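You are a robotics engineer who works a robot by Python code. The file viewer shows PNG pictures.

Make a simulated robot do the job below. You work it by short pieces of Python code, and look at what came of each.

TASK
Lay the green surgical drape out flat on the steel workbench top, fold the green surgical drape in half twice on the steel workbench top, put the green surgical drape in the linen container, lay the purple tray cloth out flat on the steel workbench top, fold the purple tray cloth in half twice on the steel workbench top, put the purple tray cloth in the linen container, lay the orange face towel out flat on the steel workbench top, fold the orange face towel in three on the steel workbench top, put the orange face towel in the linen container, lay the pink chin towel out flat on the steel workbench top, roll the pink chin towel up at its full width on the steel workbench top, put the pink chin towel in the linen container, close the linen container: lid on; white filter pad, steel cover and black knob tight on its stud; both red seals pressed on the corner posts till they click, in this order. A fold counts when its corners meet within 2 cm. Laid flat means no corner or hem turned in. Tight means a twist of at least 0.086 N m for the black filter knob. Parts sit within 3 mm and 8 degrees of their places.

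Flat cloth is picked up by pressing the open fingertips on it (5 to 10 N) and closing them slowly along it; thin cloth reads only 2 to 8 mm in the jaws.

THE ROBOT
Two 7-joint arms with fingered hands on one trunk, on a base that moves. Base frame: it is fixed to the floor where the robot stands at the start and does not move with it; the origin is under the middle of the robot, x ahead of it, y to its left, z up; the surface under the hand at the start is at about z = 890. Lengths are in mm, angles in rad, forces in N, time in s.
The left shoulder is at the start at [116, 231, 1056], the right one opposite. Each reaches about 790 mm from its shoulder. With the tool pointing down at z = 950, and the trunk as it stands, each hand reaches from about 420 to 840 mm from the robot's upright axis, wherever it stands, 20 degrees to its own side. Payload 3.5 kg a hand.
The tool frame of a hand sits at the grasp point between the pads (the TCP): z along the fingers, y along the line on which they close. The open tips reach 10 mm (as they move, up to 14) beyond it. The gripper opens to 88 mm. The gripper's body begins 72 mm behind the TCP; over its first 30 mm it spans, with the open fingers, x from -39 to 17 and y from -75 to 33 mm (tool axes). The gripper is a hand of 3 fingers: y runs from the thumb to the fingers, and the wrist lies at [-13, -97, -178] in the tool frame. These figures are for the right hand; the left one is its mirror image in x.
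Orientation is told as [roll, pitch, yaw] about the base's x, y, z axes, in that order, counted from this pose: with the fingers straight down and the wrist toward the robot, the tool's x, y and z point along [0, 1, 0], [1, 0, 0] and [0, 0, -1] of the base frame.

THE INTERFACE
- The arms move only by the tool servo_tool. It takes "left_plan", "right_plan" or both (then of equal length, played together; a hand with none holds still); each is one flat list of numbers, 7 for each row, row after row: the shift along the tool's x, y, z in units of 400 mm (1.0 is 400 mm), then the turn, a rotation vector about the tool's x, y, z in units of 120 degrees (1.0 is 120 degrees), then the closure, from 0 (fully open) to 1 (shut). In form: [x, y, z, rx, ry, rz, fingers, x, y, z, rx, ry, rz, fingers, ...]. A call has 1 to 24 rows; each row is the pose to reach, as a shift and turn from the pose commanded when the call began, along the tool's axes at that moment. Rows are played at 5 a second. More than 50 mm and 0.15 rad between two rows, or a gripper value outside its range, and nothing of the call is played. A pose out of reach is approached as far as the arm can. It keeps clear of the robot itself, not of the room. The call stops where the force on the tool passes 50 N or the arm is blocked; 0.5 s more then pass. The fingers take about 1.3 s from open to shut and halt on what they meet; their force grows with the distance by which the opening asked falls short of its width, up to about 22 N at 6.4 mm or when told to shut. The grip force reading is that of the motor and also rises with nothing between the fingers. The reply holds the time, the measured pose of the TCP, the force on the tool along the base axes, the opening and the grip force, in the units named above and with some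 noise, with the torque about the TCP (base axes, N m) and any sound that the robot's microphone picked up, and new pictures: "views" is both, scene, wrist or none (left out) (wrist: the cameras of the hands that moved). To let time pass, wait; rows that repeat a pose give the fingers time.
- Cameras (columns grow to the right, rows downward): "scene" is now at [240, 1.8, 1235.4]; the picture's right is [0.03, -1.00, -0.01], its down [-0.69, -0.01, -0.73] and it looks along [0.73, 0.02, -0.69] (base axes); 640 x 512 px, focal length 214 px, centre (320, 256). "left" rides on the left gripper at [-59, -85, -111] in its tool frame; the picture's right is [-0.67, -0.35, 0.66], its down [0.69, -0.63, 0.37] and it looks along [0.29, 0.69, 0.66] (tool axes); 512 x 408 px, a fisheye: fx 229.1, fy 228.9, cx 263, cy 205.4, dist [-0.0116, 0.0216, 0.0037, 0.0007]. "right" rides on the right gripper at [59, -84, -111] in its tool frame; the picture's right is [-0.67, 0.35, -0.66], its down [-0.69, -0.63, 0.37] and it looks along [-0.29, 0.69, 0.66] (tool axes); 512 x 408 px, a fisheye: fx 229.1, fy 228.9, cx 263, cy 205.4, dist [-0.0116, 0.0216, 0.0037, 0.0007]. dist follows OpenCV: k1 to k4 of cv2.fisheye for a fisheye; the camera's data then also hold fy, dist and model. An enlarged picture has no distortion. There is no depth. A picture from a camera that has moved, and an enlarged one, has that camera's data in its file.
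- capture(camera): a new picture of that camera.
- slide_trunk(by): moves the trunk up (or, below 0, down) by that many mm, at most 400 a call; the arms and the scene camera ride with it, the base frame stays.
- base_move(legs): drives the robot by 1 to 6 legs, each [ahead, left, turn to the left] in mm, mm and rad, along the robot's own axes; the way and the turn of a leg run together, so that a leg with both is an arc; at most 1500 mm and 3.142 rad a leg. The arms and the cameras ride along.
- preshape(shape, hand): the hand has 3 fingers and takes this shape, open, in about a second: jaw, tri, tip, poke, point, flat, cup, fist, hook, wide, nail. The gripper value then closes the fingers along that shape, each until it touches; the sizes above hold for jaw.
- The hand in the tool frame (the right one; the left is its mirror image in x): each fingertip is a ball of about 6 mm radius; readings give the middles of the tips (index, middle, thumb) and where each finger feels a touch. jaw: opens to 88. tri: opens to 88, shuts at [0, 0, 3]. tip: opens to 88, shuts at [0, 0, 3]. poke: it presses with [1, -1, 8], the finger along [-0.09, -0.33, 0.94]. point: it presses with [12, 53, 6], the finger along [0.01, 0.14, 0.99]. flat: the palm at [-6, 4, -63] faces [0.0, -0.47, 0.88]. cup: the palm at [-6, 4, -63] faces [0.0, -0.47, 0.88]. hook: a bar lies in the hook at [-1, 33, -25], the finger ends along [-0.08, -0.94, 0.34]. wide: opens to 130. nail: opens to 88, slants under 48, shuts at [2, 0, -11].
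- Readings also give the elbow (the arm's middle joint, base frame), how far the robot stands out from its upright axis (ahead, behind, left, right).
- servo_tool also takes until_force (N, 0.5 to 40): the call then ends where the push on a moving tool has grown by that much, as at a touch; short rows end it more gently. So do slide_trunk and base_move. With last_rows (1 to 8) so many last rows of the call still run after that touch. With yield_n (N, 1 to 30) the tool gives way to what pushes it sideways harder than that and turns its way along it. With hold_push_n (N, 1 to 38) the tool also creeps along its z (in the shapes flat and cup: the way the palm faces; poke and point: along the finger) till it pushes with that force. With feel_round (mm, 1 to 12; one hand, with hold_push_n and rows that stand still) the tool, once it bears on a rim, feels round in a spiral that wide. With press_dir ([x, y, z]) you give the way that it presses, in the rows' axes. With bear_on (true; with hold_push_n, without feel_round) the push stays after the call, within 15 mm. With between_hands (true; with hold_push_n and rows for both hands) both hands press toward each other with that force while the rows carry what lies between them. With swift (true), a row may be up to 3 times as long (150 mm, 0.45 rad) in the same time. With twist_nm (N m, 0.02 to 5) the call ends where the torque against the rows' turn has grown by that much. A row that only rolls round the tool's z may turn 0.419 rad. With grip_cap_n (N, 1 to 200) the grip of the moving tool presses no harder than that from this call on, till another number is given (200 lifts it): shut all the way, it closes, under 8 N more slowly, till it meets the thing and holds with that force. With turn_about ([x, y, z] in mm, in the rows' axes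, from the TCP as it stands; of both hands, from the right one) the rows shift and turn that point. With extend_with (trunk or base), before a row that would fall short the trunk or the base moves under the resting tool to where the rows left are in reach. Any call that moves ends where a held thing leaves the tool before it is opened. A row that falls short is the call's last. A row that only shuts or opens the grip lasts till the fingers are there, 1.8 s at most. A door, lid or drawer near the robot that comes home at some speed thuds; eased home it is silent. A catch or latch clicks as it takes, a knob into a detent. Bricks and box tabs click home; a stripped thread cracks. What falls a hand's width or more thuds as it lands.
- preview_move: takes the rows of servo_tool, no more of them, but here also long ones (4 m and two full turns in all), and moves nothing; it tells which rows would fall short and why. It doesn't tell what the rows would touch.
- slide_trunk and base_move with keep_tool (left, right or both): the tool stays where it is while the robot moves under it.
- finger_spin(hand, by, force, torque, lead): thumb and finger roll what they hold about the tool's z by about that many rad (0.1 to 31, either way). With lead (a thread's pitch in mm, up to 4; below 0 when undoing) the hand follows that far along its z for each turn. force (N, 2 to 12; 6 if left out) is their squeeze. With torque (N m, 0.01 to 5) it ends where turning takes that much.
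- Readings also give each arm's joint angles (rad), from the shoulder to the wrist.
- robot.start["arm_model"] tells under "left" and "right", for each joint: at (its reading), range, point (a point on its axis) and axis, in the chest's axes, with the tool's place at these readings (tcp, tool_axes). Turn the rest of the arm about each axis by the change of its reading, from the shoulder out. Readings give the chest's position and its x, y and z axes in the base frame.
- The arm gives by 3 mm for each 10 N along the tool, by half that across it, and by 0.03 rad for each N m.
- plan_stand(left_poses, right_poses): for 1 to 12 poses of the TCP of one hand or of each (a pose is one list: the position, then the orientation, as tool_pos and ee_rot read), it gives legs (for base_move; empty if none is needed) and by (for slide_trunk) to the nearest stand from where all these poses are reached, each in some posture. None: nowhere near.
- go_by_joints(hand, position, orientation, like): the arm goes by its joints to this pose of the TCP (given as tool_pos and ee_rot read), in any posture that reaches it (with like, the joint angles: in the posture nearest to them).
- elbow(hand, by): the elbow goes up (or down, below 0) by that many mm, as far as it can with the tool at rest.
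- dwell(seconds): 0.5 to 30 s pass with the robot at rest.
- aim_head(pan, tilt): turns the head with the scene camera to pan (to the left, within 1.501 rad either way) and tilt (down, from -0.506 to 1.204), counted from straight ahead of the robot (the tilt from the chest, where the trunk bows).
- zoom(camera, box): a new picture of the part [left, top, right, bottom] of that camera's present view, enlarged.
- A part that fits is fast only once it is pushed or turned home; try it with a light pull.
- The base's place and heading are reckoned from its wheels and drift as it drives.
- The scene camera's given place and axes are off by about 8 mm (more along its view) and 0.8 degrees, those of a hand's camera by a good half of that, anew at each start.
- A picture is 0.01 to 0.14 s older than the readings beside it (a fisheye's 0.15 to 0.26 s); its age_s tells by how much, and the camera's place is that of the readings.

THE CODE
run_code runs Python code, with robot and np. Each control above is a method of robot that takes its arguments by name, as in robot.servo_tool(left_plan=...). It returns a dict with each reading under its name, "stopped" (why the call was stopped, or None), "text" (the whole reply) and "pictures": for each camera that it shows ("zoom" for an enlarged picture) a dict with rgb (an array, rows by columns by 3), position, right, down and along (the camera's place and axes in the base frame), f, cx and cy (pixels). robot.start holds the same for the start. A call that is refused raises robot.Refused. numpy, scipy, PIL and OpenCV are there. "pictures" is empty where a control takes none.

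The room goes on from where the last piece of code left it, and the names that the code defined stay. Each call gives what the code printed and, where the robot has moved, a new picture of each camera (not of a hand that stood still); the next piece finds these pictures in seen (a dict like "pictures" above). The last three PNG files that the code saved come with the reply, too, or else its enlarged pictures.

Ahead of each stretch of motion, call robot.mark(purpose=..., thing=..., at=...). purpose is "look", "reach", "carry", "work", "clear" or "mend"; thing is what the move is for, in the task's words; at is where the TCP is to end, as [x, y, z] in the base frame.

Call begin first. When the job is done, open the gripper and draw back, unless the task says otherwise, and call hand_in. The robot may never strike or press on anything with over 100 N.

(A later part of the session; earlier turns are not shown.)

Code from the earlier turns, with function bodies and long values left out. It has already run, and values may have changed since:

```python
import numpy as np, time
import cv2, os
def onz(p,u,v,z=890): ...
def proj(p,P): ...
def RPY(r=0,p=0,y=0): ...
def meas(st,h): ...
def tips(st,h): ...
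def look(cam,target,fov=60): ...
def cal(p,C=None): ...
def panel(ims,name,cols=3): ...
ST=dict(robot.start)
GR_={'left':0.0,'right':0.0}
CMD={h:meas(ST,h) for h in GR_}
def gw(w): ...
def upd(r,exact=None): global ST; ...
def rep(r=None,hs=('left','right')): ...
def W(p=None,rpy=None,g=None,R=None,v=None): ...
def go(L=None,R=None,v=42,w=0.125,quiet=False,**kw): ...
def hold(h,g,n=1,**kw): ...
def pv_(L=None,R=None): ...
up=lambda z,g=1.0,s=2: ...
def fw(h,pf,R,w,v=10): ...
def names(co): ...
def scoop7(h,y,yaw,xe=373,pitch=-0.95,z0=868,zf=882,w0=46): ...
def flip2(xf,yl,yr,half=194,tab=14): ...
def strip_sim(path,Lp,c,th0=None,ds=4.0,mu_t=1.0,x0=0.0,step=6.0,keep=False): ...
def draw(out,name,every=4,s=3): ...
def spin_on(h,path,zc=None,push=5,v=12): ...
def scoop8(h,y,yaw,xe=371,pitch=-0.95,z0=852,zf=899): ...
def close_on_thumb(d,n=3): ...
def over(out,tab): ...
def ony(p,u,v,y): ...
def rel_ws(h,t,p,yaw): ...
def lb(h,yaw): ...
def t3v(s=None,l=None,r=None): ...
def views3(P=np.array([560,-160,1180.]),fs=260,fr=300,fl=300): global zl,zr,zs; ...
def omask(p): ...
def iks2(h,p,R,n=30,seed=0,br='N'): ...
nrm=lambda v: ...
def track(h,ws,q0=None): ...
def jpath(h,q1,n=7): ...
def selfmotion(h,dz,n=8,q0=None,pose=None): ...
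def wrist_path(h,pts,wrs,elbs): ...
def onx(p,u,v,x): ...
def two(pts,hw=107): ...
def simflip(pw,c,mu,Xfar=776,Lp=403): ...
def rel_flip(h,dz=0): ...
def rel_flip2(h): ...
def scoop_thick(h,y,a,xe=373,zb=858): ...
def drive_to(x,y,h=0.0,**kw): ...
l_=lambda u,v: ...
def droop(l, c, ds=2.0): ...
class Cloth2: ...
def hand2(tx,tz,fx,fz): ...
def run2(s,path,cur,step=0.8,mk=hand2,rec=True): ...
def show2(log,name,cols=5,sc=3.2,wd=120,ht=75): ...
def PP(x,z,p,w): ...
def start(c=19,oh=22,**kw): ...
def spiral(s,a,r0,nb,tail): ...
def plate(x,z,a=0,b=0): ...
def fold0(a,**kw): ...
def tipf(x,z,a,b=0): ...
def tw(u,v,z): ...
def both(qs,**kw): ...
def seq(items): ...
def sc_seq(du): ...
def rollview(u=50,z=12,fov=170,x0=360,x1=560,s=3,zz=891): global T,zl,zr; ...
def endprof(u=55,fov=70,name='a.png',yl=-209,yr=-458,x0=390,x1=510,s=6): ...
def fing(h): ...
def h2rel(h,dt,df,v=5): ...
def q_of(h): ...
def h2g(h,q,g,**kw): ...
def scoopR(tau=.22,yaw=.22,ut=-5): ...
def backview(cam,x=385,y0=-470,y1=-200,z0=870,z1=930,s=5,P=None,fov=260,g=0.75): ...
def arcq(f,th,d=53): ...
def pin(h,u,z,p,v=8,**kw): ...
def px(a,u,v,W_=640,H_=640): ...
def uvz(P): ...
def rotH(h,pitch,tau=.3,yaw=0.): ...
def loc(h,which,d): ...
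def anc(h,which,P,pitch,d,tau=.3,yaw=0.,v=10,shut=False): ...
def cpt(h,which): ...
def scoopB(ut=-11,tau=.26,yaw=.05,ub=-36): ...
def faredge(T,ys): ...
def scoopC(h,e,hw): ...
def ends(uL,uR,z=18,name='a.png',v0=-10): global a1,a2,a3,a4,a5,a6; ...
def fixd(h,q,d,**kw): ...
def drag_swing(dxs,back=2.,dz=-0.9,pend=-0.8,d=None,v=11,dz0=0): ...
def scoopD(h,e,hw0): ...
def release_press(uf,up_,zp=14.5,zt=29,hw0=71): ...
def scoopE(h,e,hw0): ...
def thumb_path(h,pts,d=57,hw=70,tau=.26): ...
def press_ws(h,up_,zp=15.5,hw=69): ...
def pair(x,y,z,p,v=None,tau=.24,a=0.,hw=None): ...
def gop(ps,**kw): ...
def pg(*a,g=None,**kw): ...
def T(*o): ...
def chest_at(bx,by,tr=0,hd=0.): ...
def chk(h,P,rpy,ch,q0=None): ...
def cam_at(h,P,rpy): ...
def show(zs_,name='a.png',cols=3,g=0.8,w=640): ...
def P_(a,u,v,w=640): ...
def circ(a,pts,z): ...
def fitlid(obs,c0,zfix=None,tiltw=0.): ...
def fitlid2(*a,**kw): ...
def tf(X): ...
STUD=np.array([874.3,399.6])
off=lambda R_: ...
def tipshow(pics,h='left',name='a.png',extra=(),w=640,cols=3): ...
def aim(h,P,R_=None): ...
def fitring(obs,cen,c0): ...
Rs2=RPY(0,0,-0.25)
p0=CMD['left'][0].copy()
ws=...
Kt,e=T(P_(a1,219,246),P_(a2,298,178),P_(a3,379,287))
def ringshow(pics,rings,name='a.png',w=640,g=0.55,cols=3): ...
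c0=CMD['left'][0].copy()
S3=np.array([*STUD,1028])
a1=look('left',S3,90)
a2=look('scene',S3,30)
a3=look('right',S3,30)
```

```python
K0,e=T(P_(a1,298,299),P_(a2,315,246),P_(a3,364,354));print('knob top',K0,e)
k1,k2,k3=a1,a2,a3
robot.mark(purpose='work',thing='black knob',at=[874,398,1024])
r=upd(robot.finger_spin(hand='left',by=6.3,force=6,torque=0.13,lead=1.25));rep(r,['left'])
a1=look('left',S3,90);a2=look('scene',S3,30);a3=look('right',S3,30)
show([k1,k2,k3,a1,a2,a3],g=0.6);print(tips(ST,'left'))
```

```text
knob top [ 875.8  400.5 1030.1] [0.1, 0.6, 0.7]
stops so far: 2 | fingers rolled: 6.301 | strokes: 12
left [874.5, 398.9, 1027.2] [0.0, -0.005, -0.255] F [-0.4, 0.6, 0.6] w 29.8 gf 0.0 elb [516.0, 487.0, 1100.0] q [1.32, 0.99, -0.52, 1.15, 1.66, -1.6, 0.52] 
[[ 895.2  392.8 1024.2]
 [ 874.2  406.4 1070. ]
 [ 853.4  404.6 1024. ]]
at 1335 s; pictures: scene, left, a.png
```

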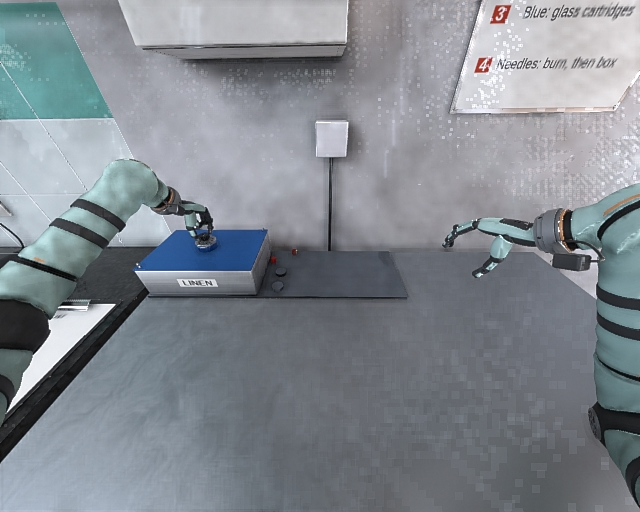

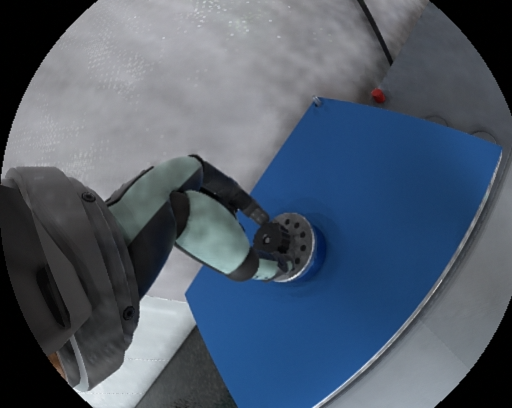

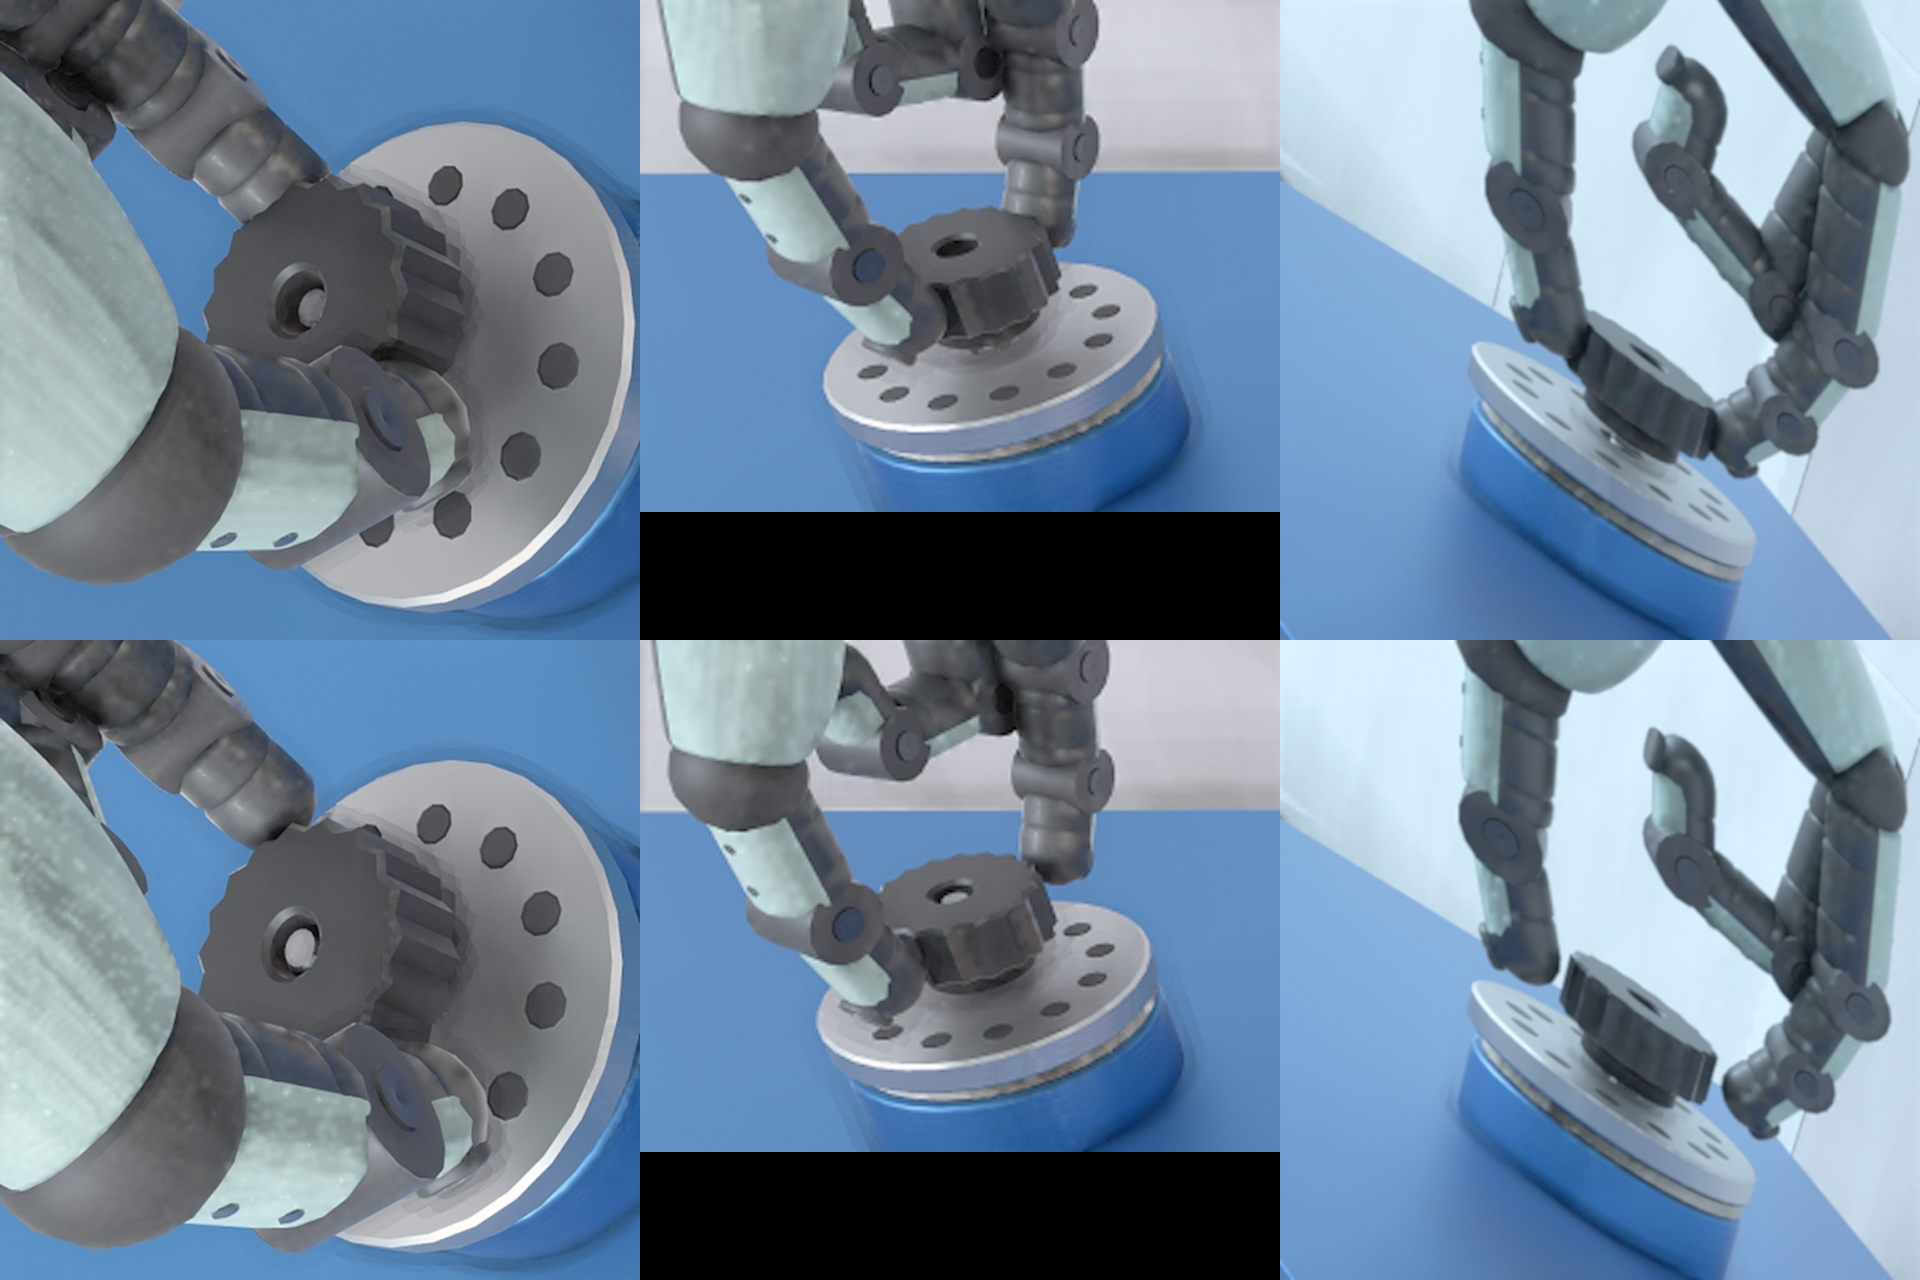

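```python
K1,e=T(P_(a1,291,304),P_(a2,311,252),P_(a3,362,360));print('knob top',K1,e)
k1,k2,k3=a1,a2,a3
r=upd(robot.finger_spin(hand='left',by=15,force=7,torque=0.13,lead=1.5));rep(r,['left'])
a1=look('left',S3,90);a2=look('scene',S3,30);a3=look('right',S3,30)
show([k1,k2,k3,a1,a2,a3],g=0.6);print(tips(ST,'left'))
```

```text
knob top [ 876.6  401.5 1028.6] [0.7, 1.0, 0.4]
stops so far: 2 | fingers rolled: 12.444 | strokes: 19
left [859.6, 395.8, 1024.6] [0.007, 0.0, -0.524] F [0.5, -0.4, 0.7] w 46.5 gf 0.1 elb [514.0, 493.0, 1096.0] q [1.29, 1.0, -0.48, 1.13, 1.83, -1.64, 0.23] 
[[ 885.5  380.9 1022.1]
 [ 860.5  402.4 1063.8]
 [ 831.7  410.6 1021.6]]
at 1412 s; pictures: scene, left, a.png
```

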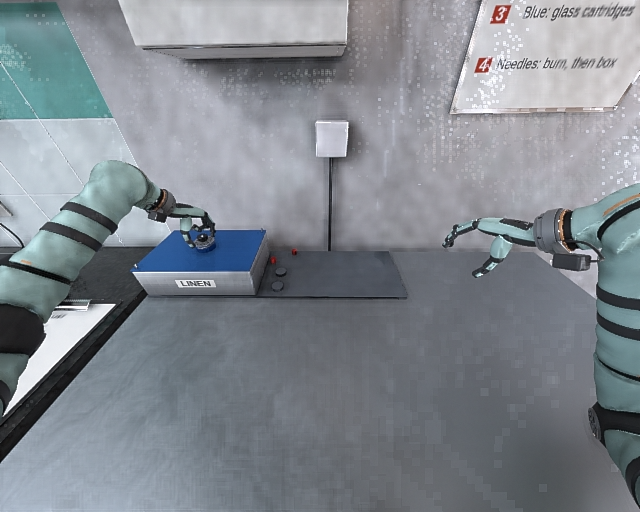

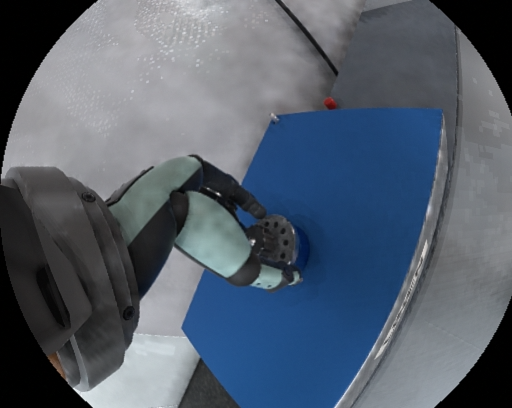

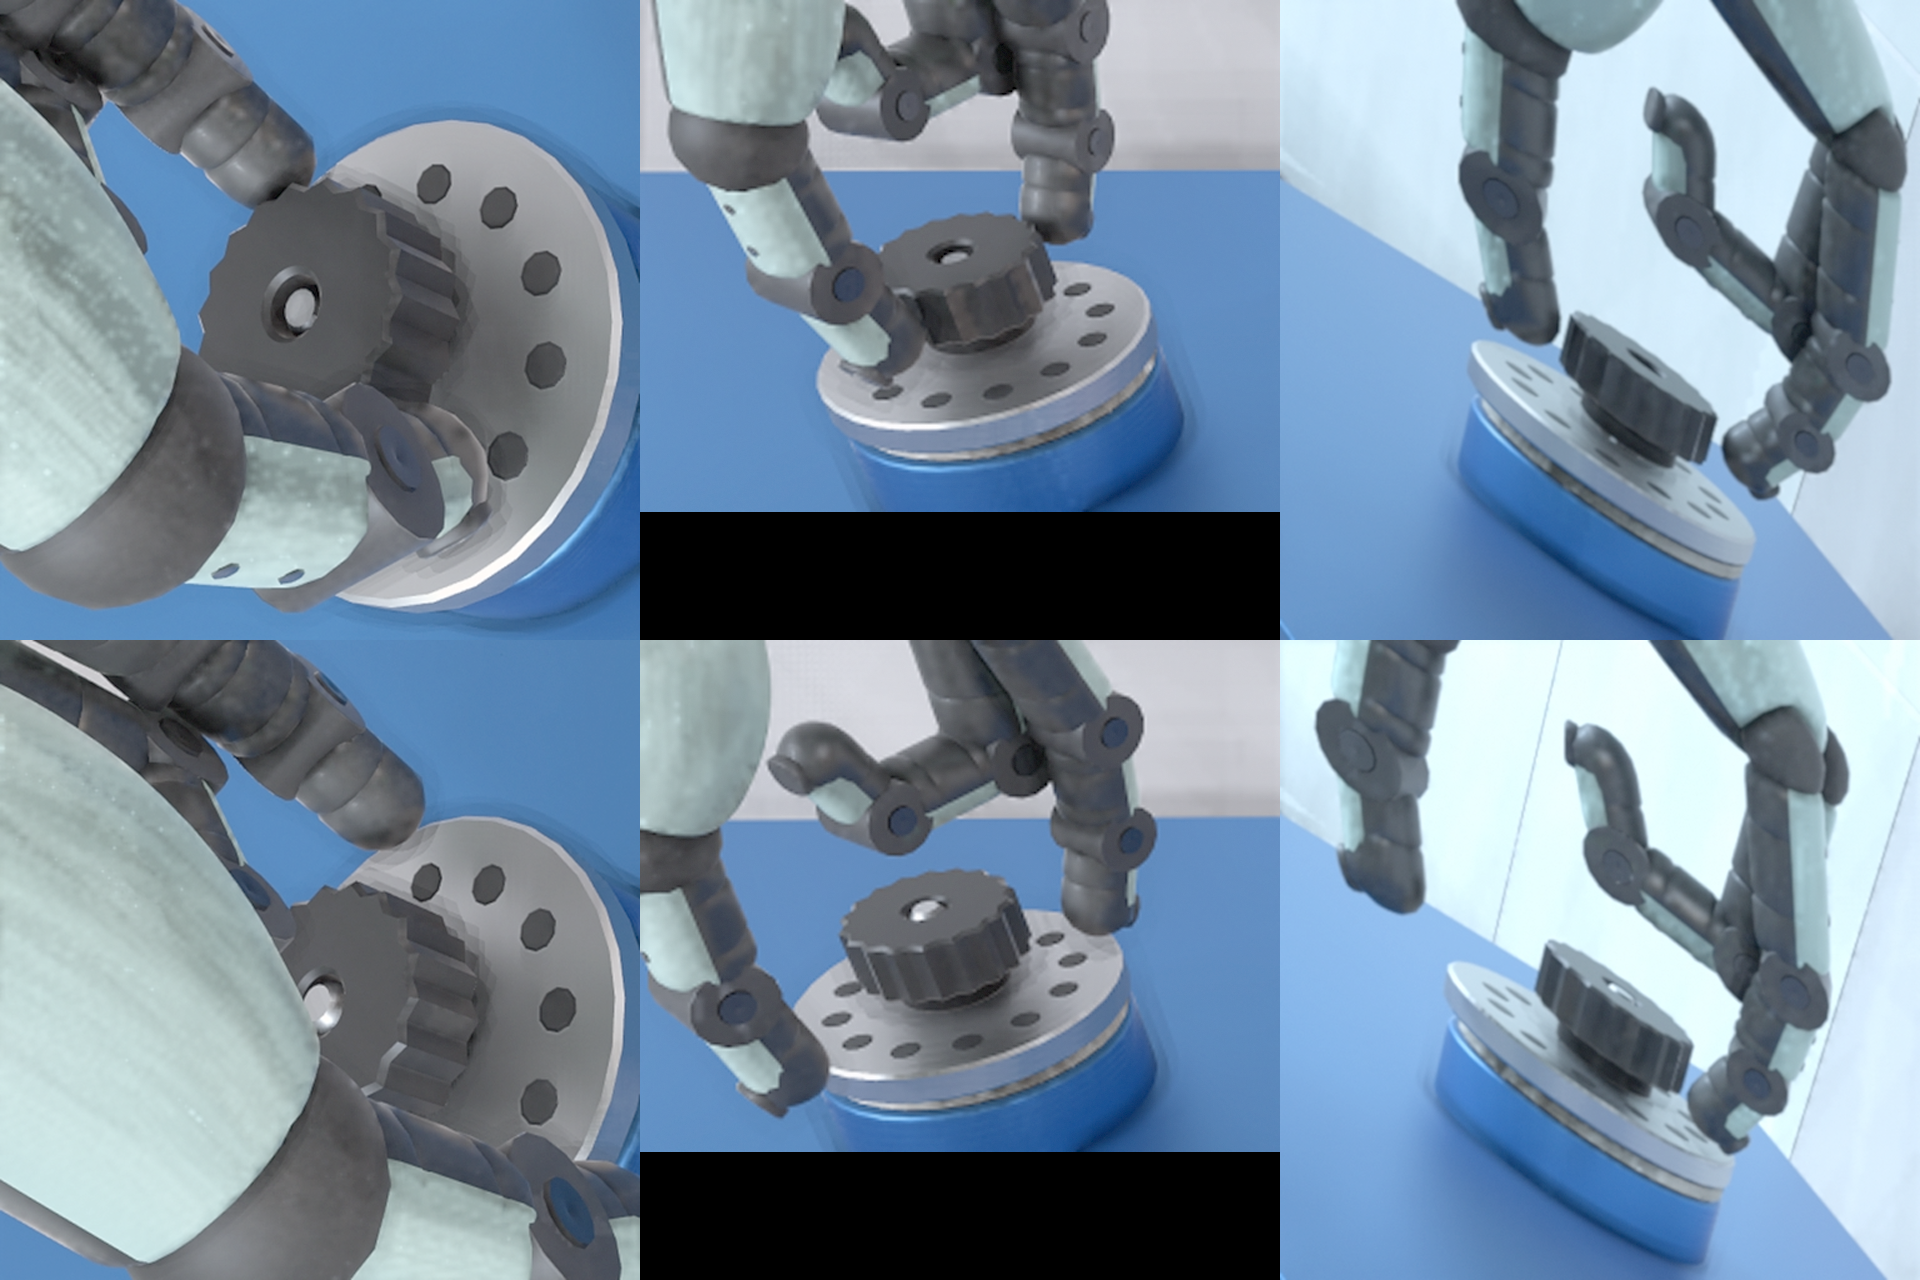

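```python
print(r['text']);print({k:v for k,v in r.items() if k not in('pictures','text') and not k.startswith(('right_',))})
print('knob top',T(P_(a2,284,270),P_(a3,340,352)))
d=look('scene',[963,261.5,995],40);e=look('right',[963,261.5,995],40);c=look('scene',[785.8,539.8,995],40);f=look('scene',[830,400,950],190);g_=look('right',[850,400,980],150);h_=look('left',[963,261.5,995],70)
show([d,e,h_,c,f,g_])
```

```text
clock: 1411.6
left_tool_pos: [859.6, 395.8, 1024.6]
left_ee_rot: [0.007, 0.0, -0.524]
left_force: [0.5, -0.4, 0.7]
left_mean force: [-0.05, -0.74, 0.01]
left_torque: [0.0, -0.04, 0.02]
left_grip_width: 46.5
left_grasp_force: 0.1
left_shape: tip
left_fingertips: [[0.1, 29.9, 2.5], [6.4, -2.5, -39.2], [-1.2, -31.6, 3.0]]
left_joint angles: [1.29, 1.0, -0.478, 1.127, 1.829, -1.642, 0.227]
left_elbow: [514.0, 493.0, 1096.5]
right_tool_pos: [710.0, -199.0, 1074.7]
right_ee_rot: [0.147, -0.3, 0.444]
right_force: [-1.3, 0.6, 0.7]
right_mean force: [0.06, 0.18, -0.13]
right_torque: [0.0, 0.02, 0.01]
right_grip_width: 61.8
right_grasp_force: 0.1
right_shape: jaw
right_fingertips: [[5.1, 37.4, 3.3], [-9.2, 37.4, 3.1], [0.4, -36.9, 2.6]]
right_joint angles: [0.806, 0.771, 0.291, 2.037, 1.866, -2.1, 0.899]
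right_elbow: [456.1, -355.0, 966.8]
trunk travel left (down, up): [-197.0, 257.0]
robot x, y, heading: [196.8, 70.6, -0.001]
stands out: [706.0, 265.0, 499.0, 497.0]
chest position: [222.0, 67.4, 1119.2]
chest axes: [[0.9839, 0.0016, -0.1785], [-0.0017, 1.0, -0.0001], [0.1785, 0.0004, 0.9839]]
head pan, tilt: [0.024, 0.473]
stops so far: 2
fingers rolled: 12.444
strokes: 19
{'stopped': None, 'clock': 1411.6, 'left_tool_pos': [859.6, 395.8, 1024.6], 'left_ee_rot': [0.007, 0.0, -0.524], 'left_force': [0.5, -0.4, 0.7], 'left_mean force': [-0.05, -0.74, 0.01], 'left_torque': [0.0, -0.04, 0.02], 'left_grip_width': 46.5, 'left_grasp_force': 0.1, 'left_shape': 'tip', 'left_fingertips': [[0.1, 29.9, 2.5], [6.4, -2.5, -39.2], [-1.2, -31.6, 3.0]], 'left_joint angles': [1.29, 1.0, -0.478, 1.127, 1.829, -1.642, 0.227], 'left_elbow': [514.0, 493.0, 1096.5], 'trunk travel left (down, up)': [-197.0, 257.0], 'robot x, y, heading': [196.8, 70.6, -0.001], 'stands out': [706.0, 265.0, 499.0, 497.0], 'chest position': [222.0, 67.4, 1119.2], 'chest axes': [[0.9839, 0.0016, -0.1785], [-0.0017, 1.0, -0.0001], [0.1785, 0.0004, 0.9839]], 'head pan, tilt': [0.024, 0.473], 'stops so far': 2, 'fingers rolled': 12.444, 'strokes': 19}
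knob top (array([ 874.7,  406.8, 1026. ]), [0.8, 0.8])
at 1412 s; pictures: a.png
```

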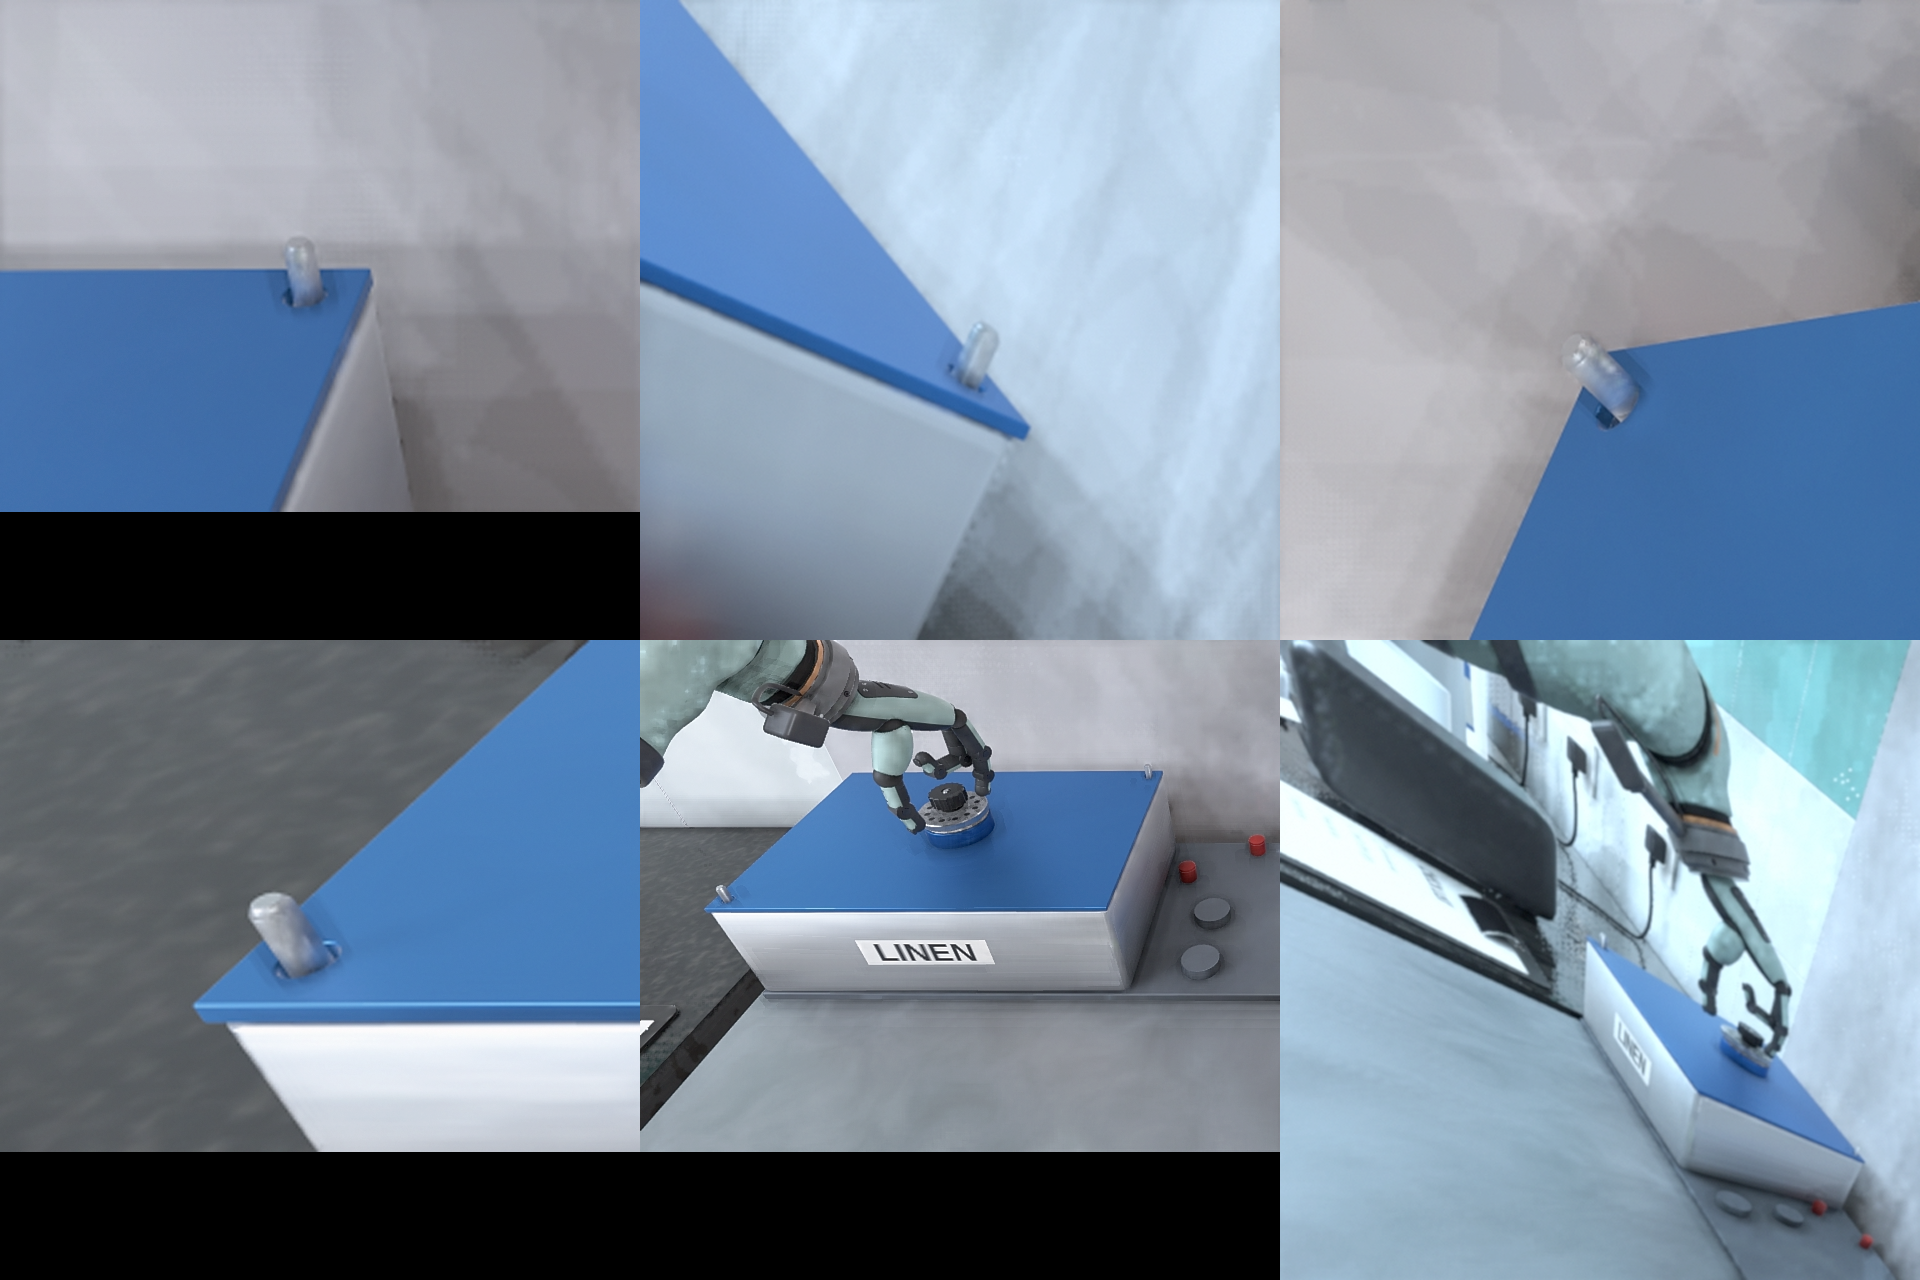

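```python
S4=np.array([874.7,406.8,1020])
a1=look('left',S4,70);a2=look('scene',S4,20);a3=look('right',S4,20)
show([a1,a2,a3],g=0.55)
print('FR',T(P_(d,299,241),P_(e,346,326),P_(h_,298,349)),T(P_(d,304,297),P_(e,331,378),P_(h_,339,405)),'NL',onz(*P_(c,306,322),987))
```

```text
FR (array([ 961.3,  264.9, 1000.2]), [0.5, 1.0, 0.6]) (array([963.2, 266. , 987.4]), [1.6, 2.0, 0.7]) NL [782.1 543.9 987. ]
at 1412 s; pictures: a.png
```

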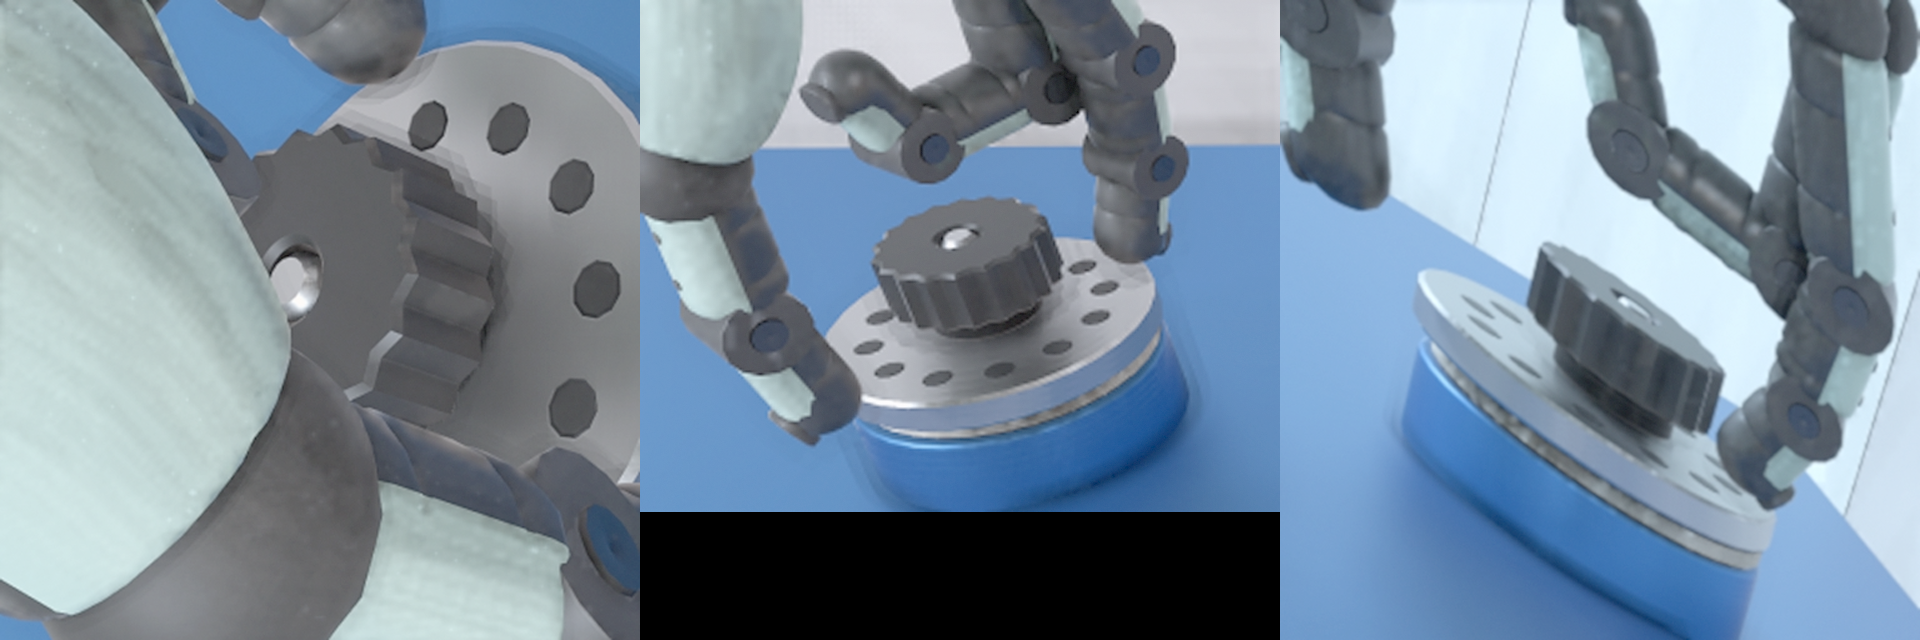

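```python
for o in ([P_(a1,294,279),P_(a2,317,238),P_(a3,353,309)],[P_(a1,294,279),P_(a2,317,238)],[P_(a1,294,279),P_(a3,353,309)],[P_(a2,317,238),P_(a3,353,309)]): print(T(*o))
print(onz(*P_(a1,294,279),1026.5))
o2=[P_(a2,*p) for p in[(442,266),(465,288),(455,317),(417,347),(360,370),(297,378),(249,370),(228,347),(240,317)]]
o1=[P_(a1,*p) for p in[(428,125),(508,128),(571,186),(597,288),(573,407)]]
x,e_=fitring(o1+o2,[],[874,406,1011]);print(x[:3],np.round(x[3:],3).tolist(),e_)
for yw in (0.2,0.4,0.6): print(yw,pv_(L=[W([874,405,1024.5],rpy=(0,0,yw))]),track('left',[W([874,405,1024.5],rpy=(0,0,yw))])[-1])
```

```text
(array([ 873.7,  405.3, 1026.4]), [0.5, 0.9, 0.9])
(array([ 872. ,  404.9, 1027.2]), [0.3, 0.3])
(array([ 873.9,  404.8, 1026.5]), [0.5, 0.5])
(array([ 874.8,  406.7, 1025.9]), [0.7, 0.7])
[ 873.2  404.8 1026.5]
[ 871.4  404.9 1011.1] [-0.005, 0.006, 0.524, 19.115] 0.23657672938898125
0.2 (True, 7, 'every row is in reach') ([1.4, 1.04, -0.77, 1.23, 1.51, -1.62, 1.11], np.float64(0.0), [517.0, 490.0, 1120.0])
0.4 (True, 9, 'every row is in reach') ([1.47, 1.04, -0.9, 1.24, 1.5, -1.68, 1.38], np.float64(0.0), [521.0, 484.0, 1134.0])
0.6 (True, 10, 'every row is in reach') ([1.55, 1.03, -1.03, 1.21, 1.52, -1.76, 1.63], np.float64(0.0), [528.0, 474.0, 1148.0])
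at 1412 s; pictures: scene
```

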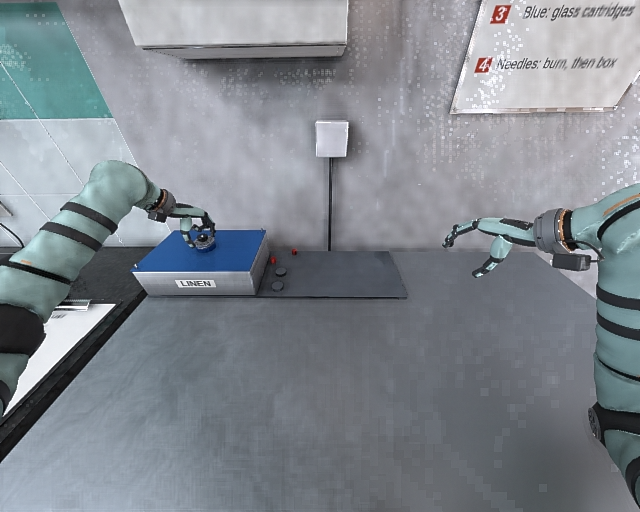

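```python
GR_['left']=gw(47)
robot.mark(purpose='work',thing='black knob',at=[873,404,1024])
Rw=RPY(0,0,0.3)
r=go(L=[W([869,401.5,1025],rpy=(0,0,-0.3)),W([873.5,404.3,1024.5],R=Rw,g=gw(42))],v=12,w=0.11)
a1=look('left',S4,90);a2=look('scene',S4,26);a3=look('right',S4,26)
tipshow([a1,a2,a3]);print(tips(ST,'left'))
```

```text
left joints allow a turn about the tool's z of: [1.222, -1.222] | stops so far: 2
left [873.1, 404.1, 1024.3] [0.002, -0.001, 0.298] F [-0.2, 0.2, -0.1] w 41.6 gf 0.1 elb [518.0, 487.0, 1109.0] q [1.37, 1.01, -0.69, 1.27, 1.45, -1.74, 1.25] 
[[ 899.2  412.  1021.2]
 [ 868.8  409.4 1063.5]
 [ 846.2  396.2 1021.4]]
at 1414 s; pictures: scene, left, a.png
```

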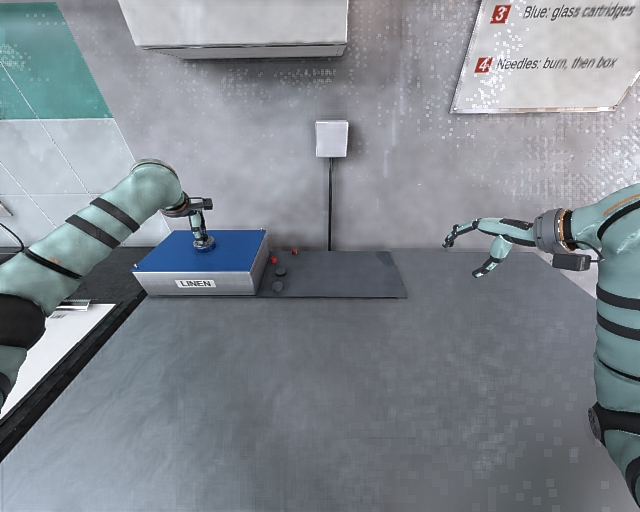

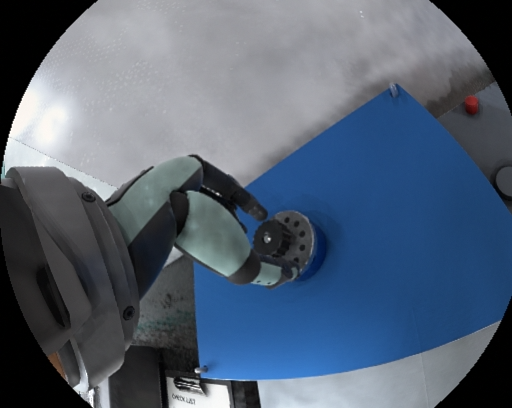

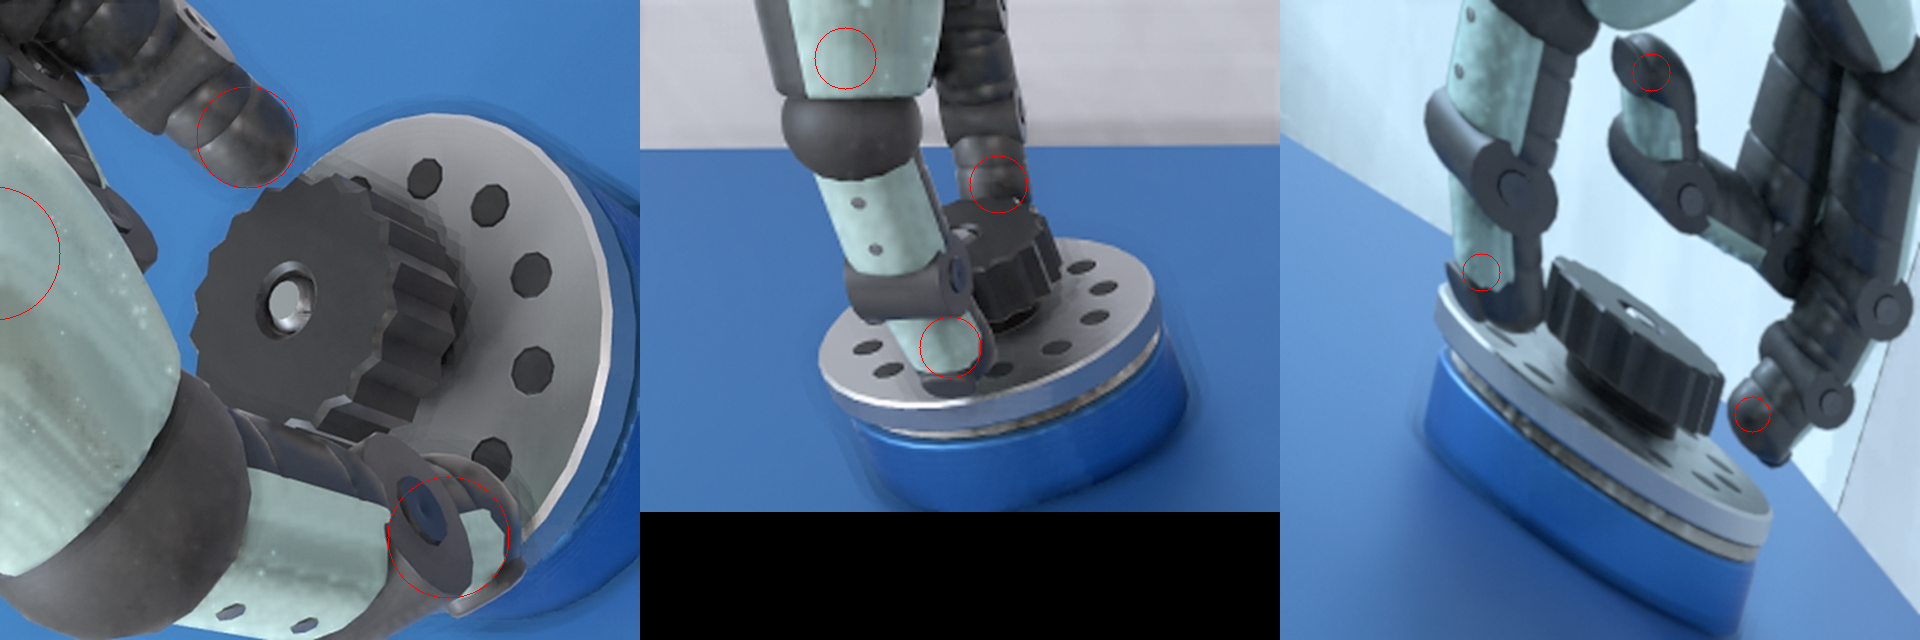

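```python
pL,RLm=meas(ST,'left');print('knob in tool',tf(onz(*P_(a1,286,299),1026.4)))
r=hold('left',1.0,1,grip_cap_n=16);print(ST['left_fingertips'],ST['left_torque'])
def tq(n=8,h='left'):
    o=[]
    for i in range(n):
        r=robot.capture(camera=h)
        if h+'_torque' not in r: return None
        o.append(r[h+'_torque']+r[h+'_force'])
    return np.round(np.mean(o,0),3).tolist(),np.round(np.std(o,0),3).tolist()
print(tq())
```

```text
knob in tool [ 2.   1.5 -2.1]
left joints allow a turn about the tool's z of: [1.222, -1.222] | stops so far: 2
left [873.7, 406.6, 1023.8] [0.002, -0.001, 0.298] F [-1.0, 1.2, -0.3] w 21.0 gf 16.0 elb [518.0, 487.0, 1109.0] q [1.36, 1.01, -0.69, 1.26, 1.45, -1.74, 1.25] {'left_touch': [[-1.8, 12.6, 2.4], None, [-0.6, -13.4, 2.7]]}
[[-3.0, 15.3, 2.7], [7.1, -3.0, -43.7], [-1.2, -17.3, 2.1]] [0.02, -0.02, 0.06]
None
at 1416 s; pictures: scene, left
```

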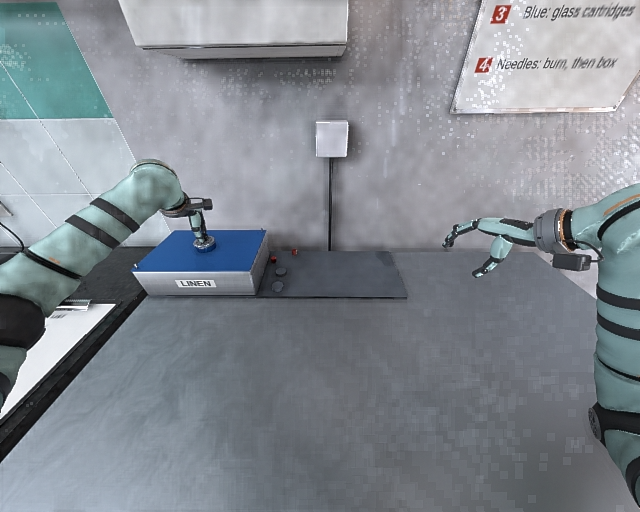

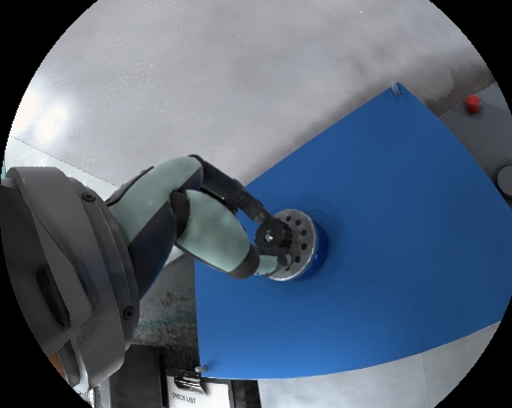

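```python
def twist(ang,n,nm,about,dz=0.0,**kw):
    rows_=[]
    for i in range(1,n+1): rows_+= [0,0,dz*i/n/400,0,0,ang*i/n/np.radians(120),1.0]
    r=robot.servo_tool(left_plan=rows_,twist_nm=nm,turn_about=list(about),**kw);upd(r);rep(r,['left']);print('torque',r['left_torque'],r['left_fingertips'],[ (k_,v) for k_,v in r.items() if 'sound' in k_]);return r
k1=look('left',S4,90);k2=look('scene',S4,26);k3=look('right',S4,26)
r=twist(1.08,24,0.09,[-1.0,-0.3,0],dz=0.25)
a1=look('left',S4,90);a2=look('scene',S4,26);a3=look('right',S4,26)
show([k1,k2,k3,a1,a2,a3],g=0.6)
```

```text
left joints allow a turn about the tool's z of: [0.873, -1.571] | stops so far: 2 | stopped in row 10 (left hand): the torque grew by the amount asked; the commanded pose is now the measured one
left [873.2, 404.9, 1023.7] [-0.001, 0.002, -0.084] F [-1.0, 1.6, 0.5] w 21.0 gf 16.6 elb [513.0, 491.0, 1104.0] q [1.32, 1.02, -0.58, 1.2, 1.58, -1.6, 0.73] {'left_touch': [[-2.9, 12.8, 2.5], None, [-2.9, -13.7, 2.6]]}
torque [-0.01, -0.03, 0.14] [[-1.6, 15.2, 3.0], [7.7, -2.3, -49.1], [-3.4, -17.7, 1.6]] []
at 1420 s; pictures: scene, left, a.png
```

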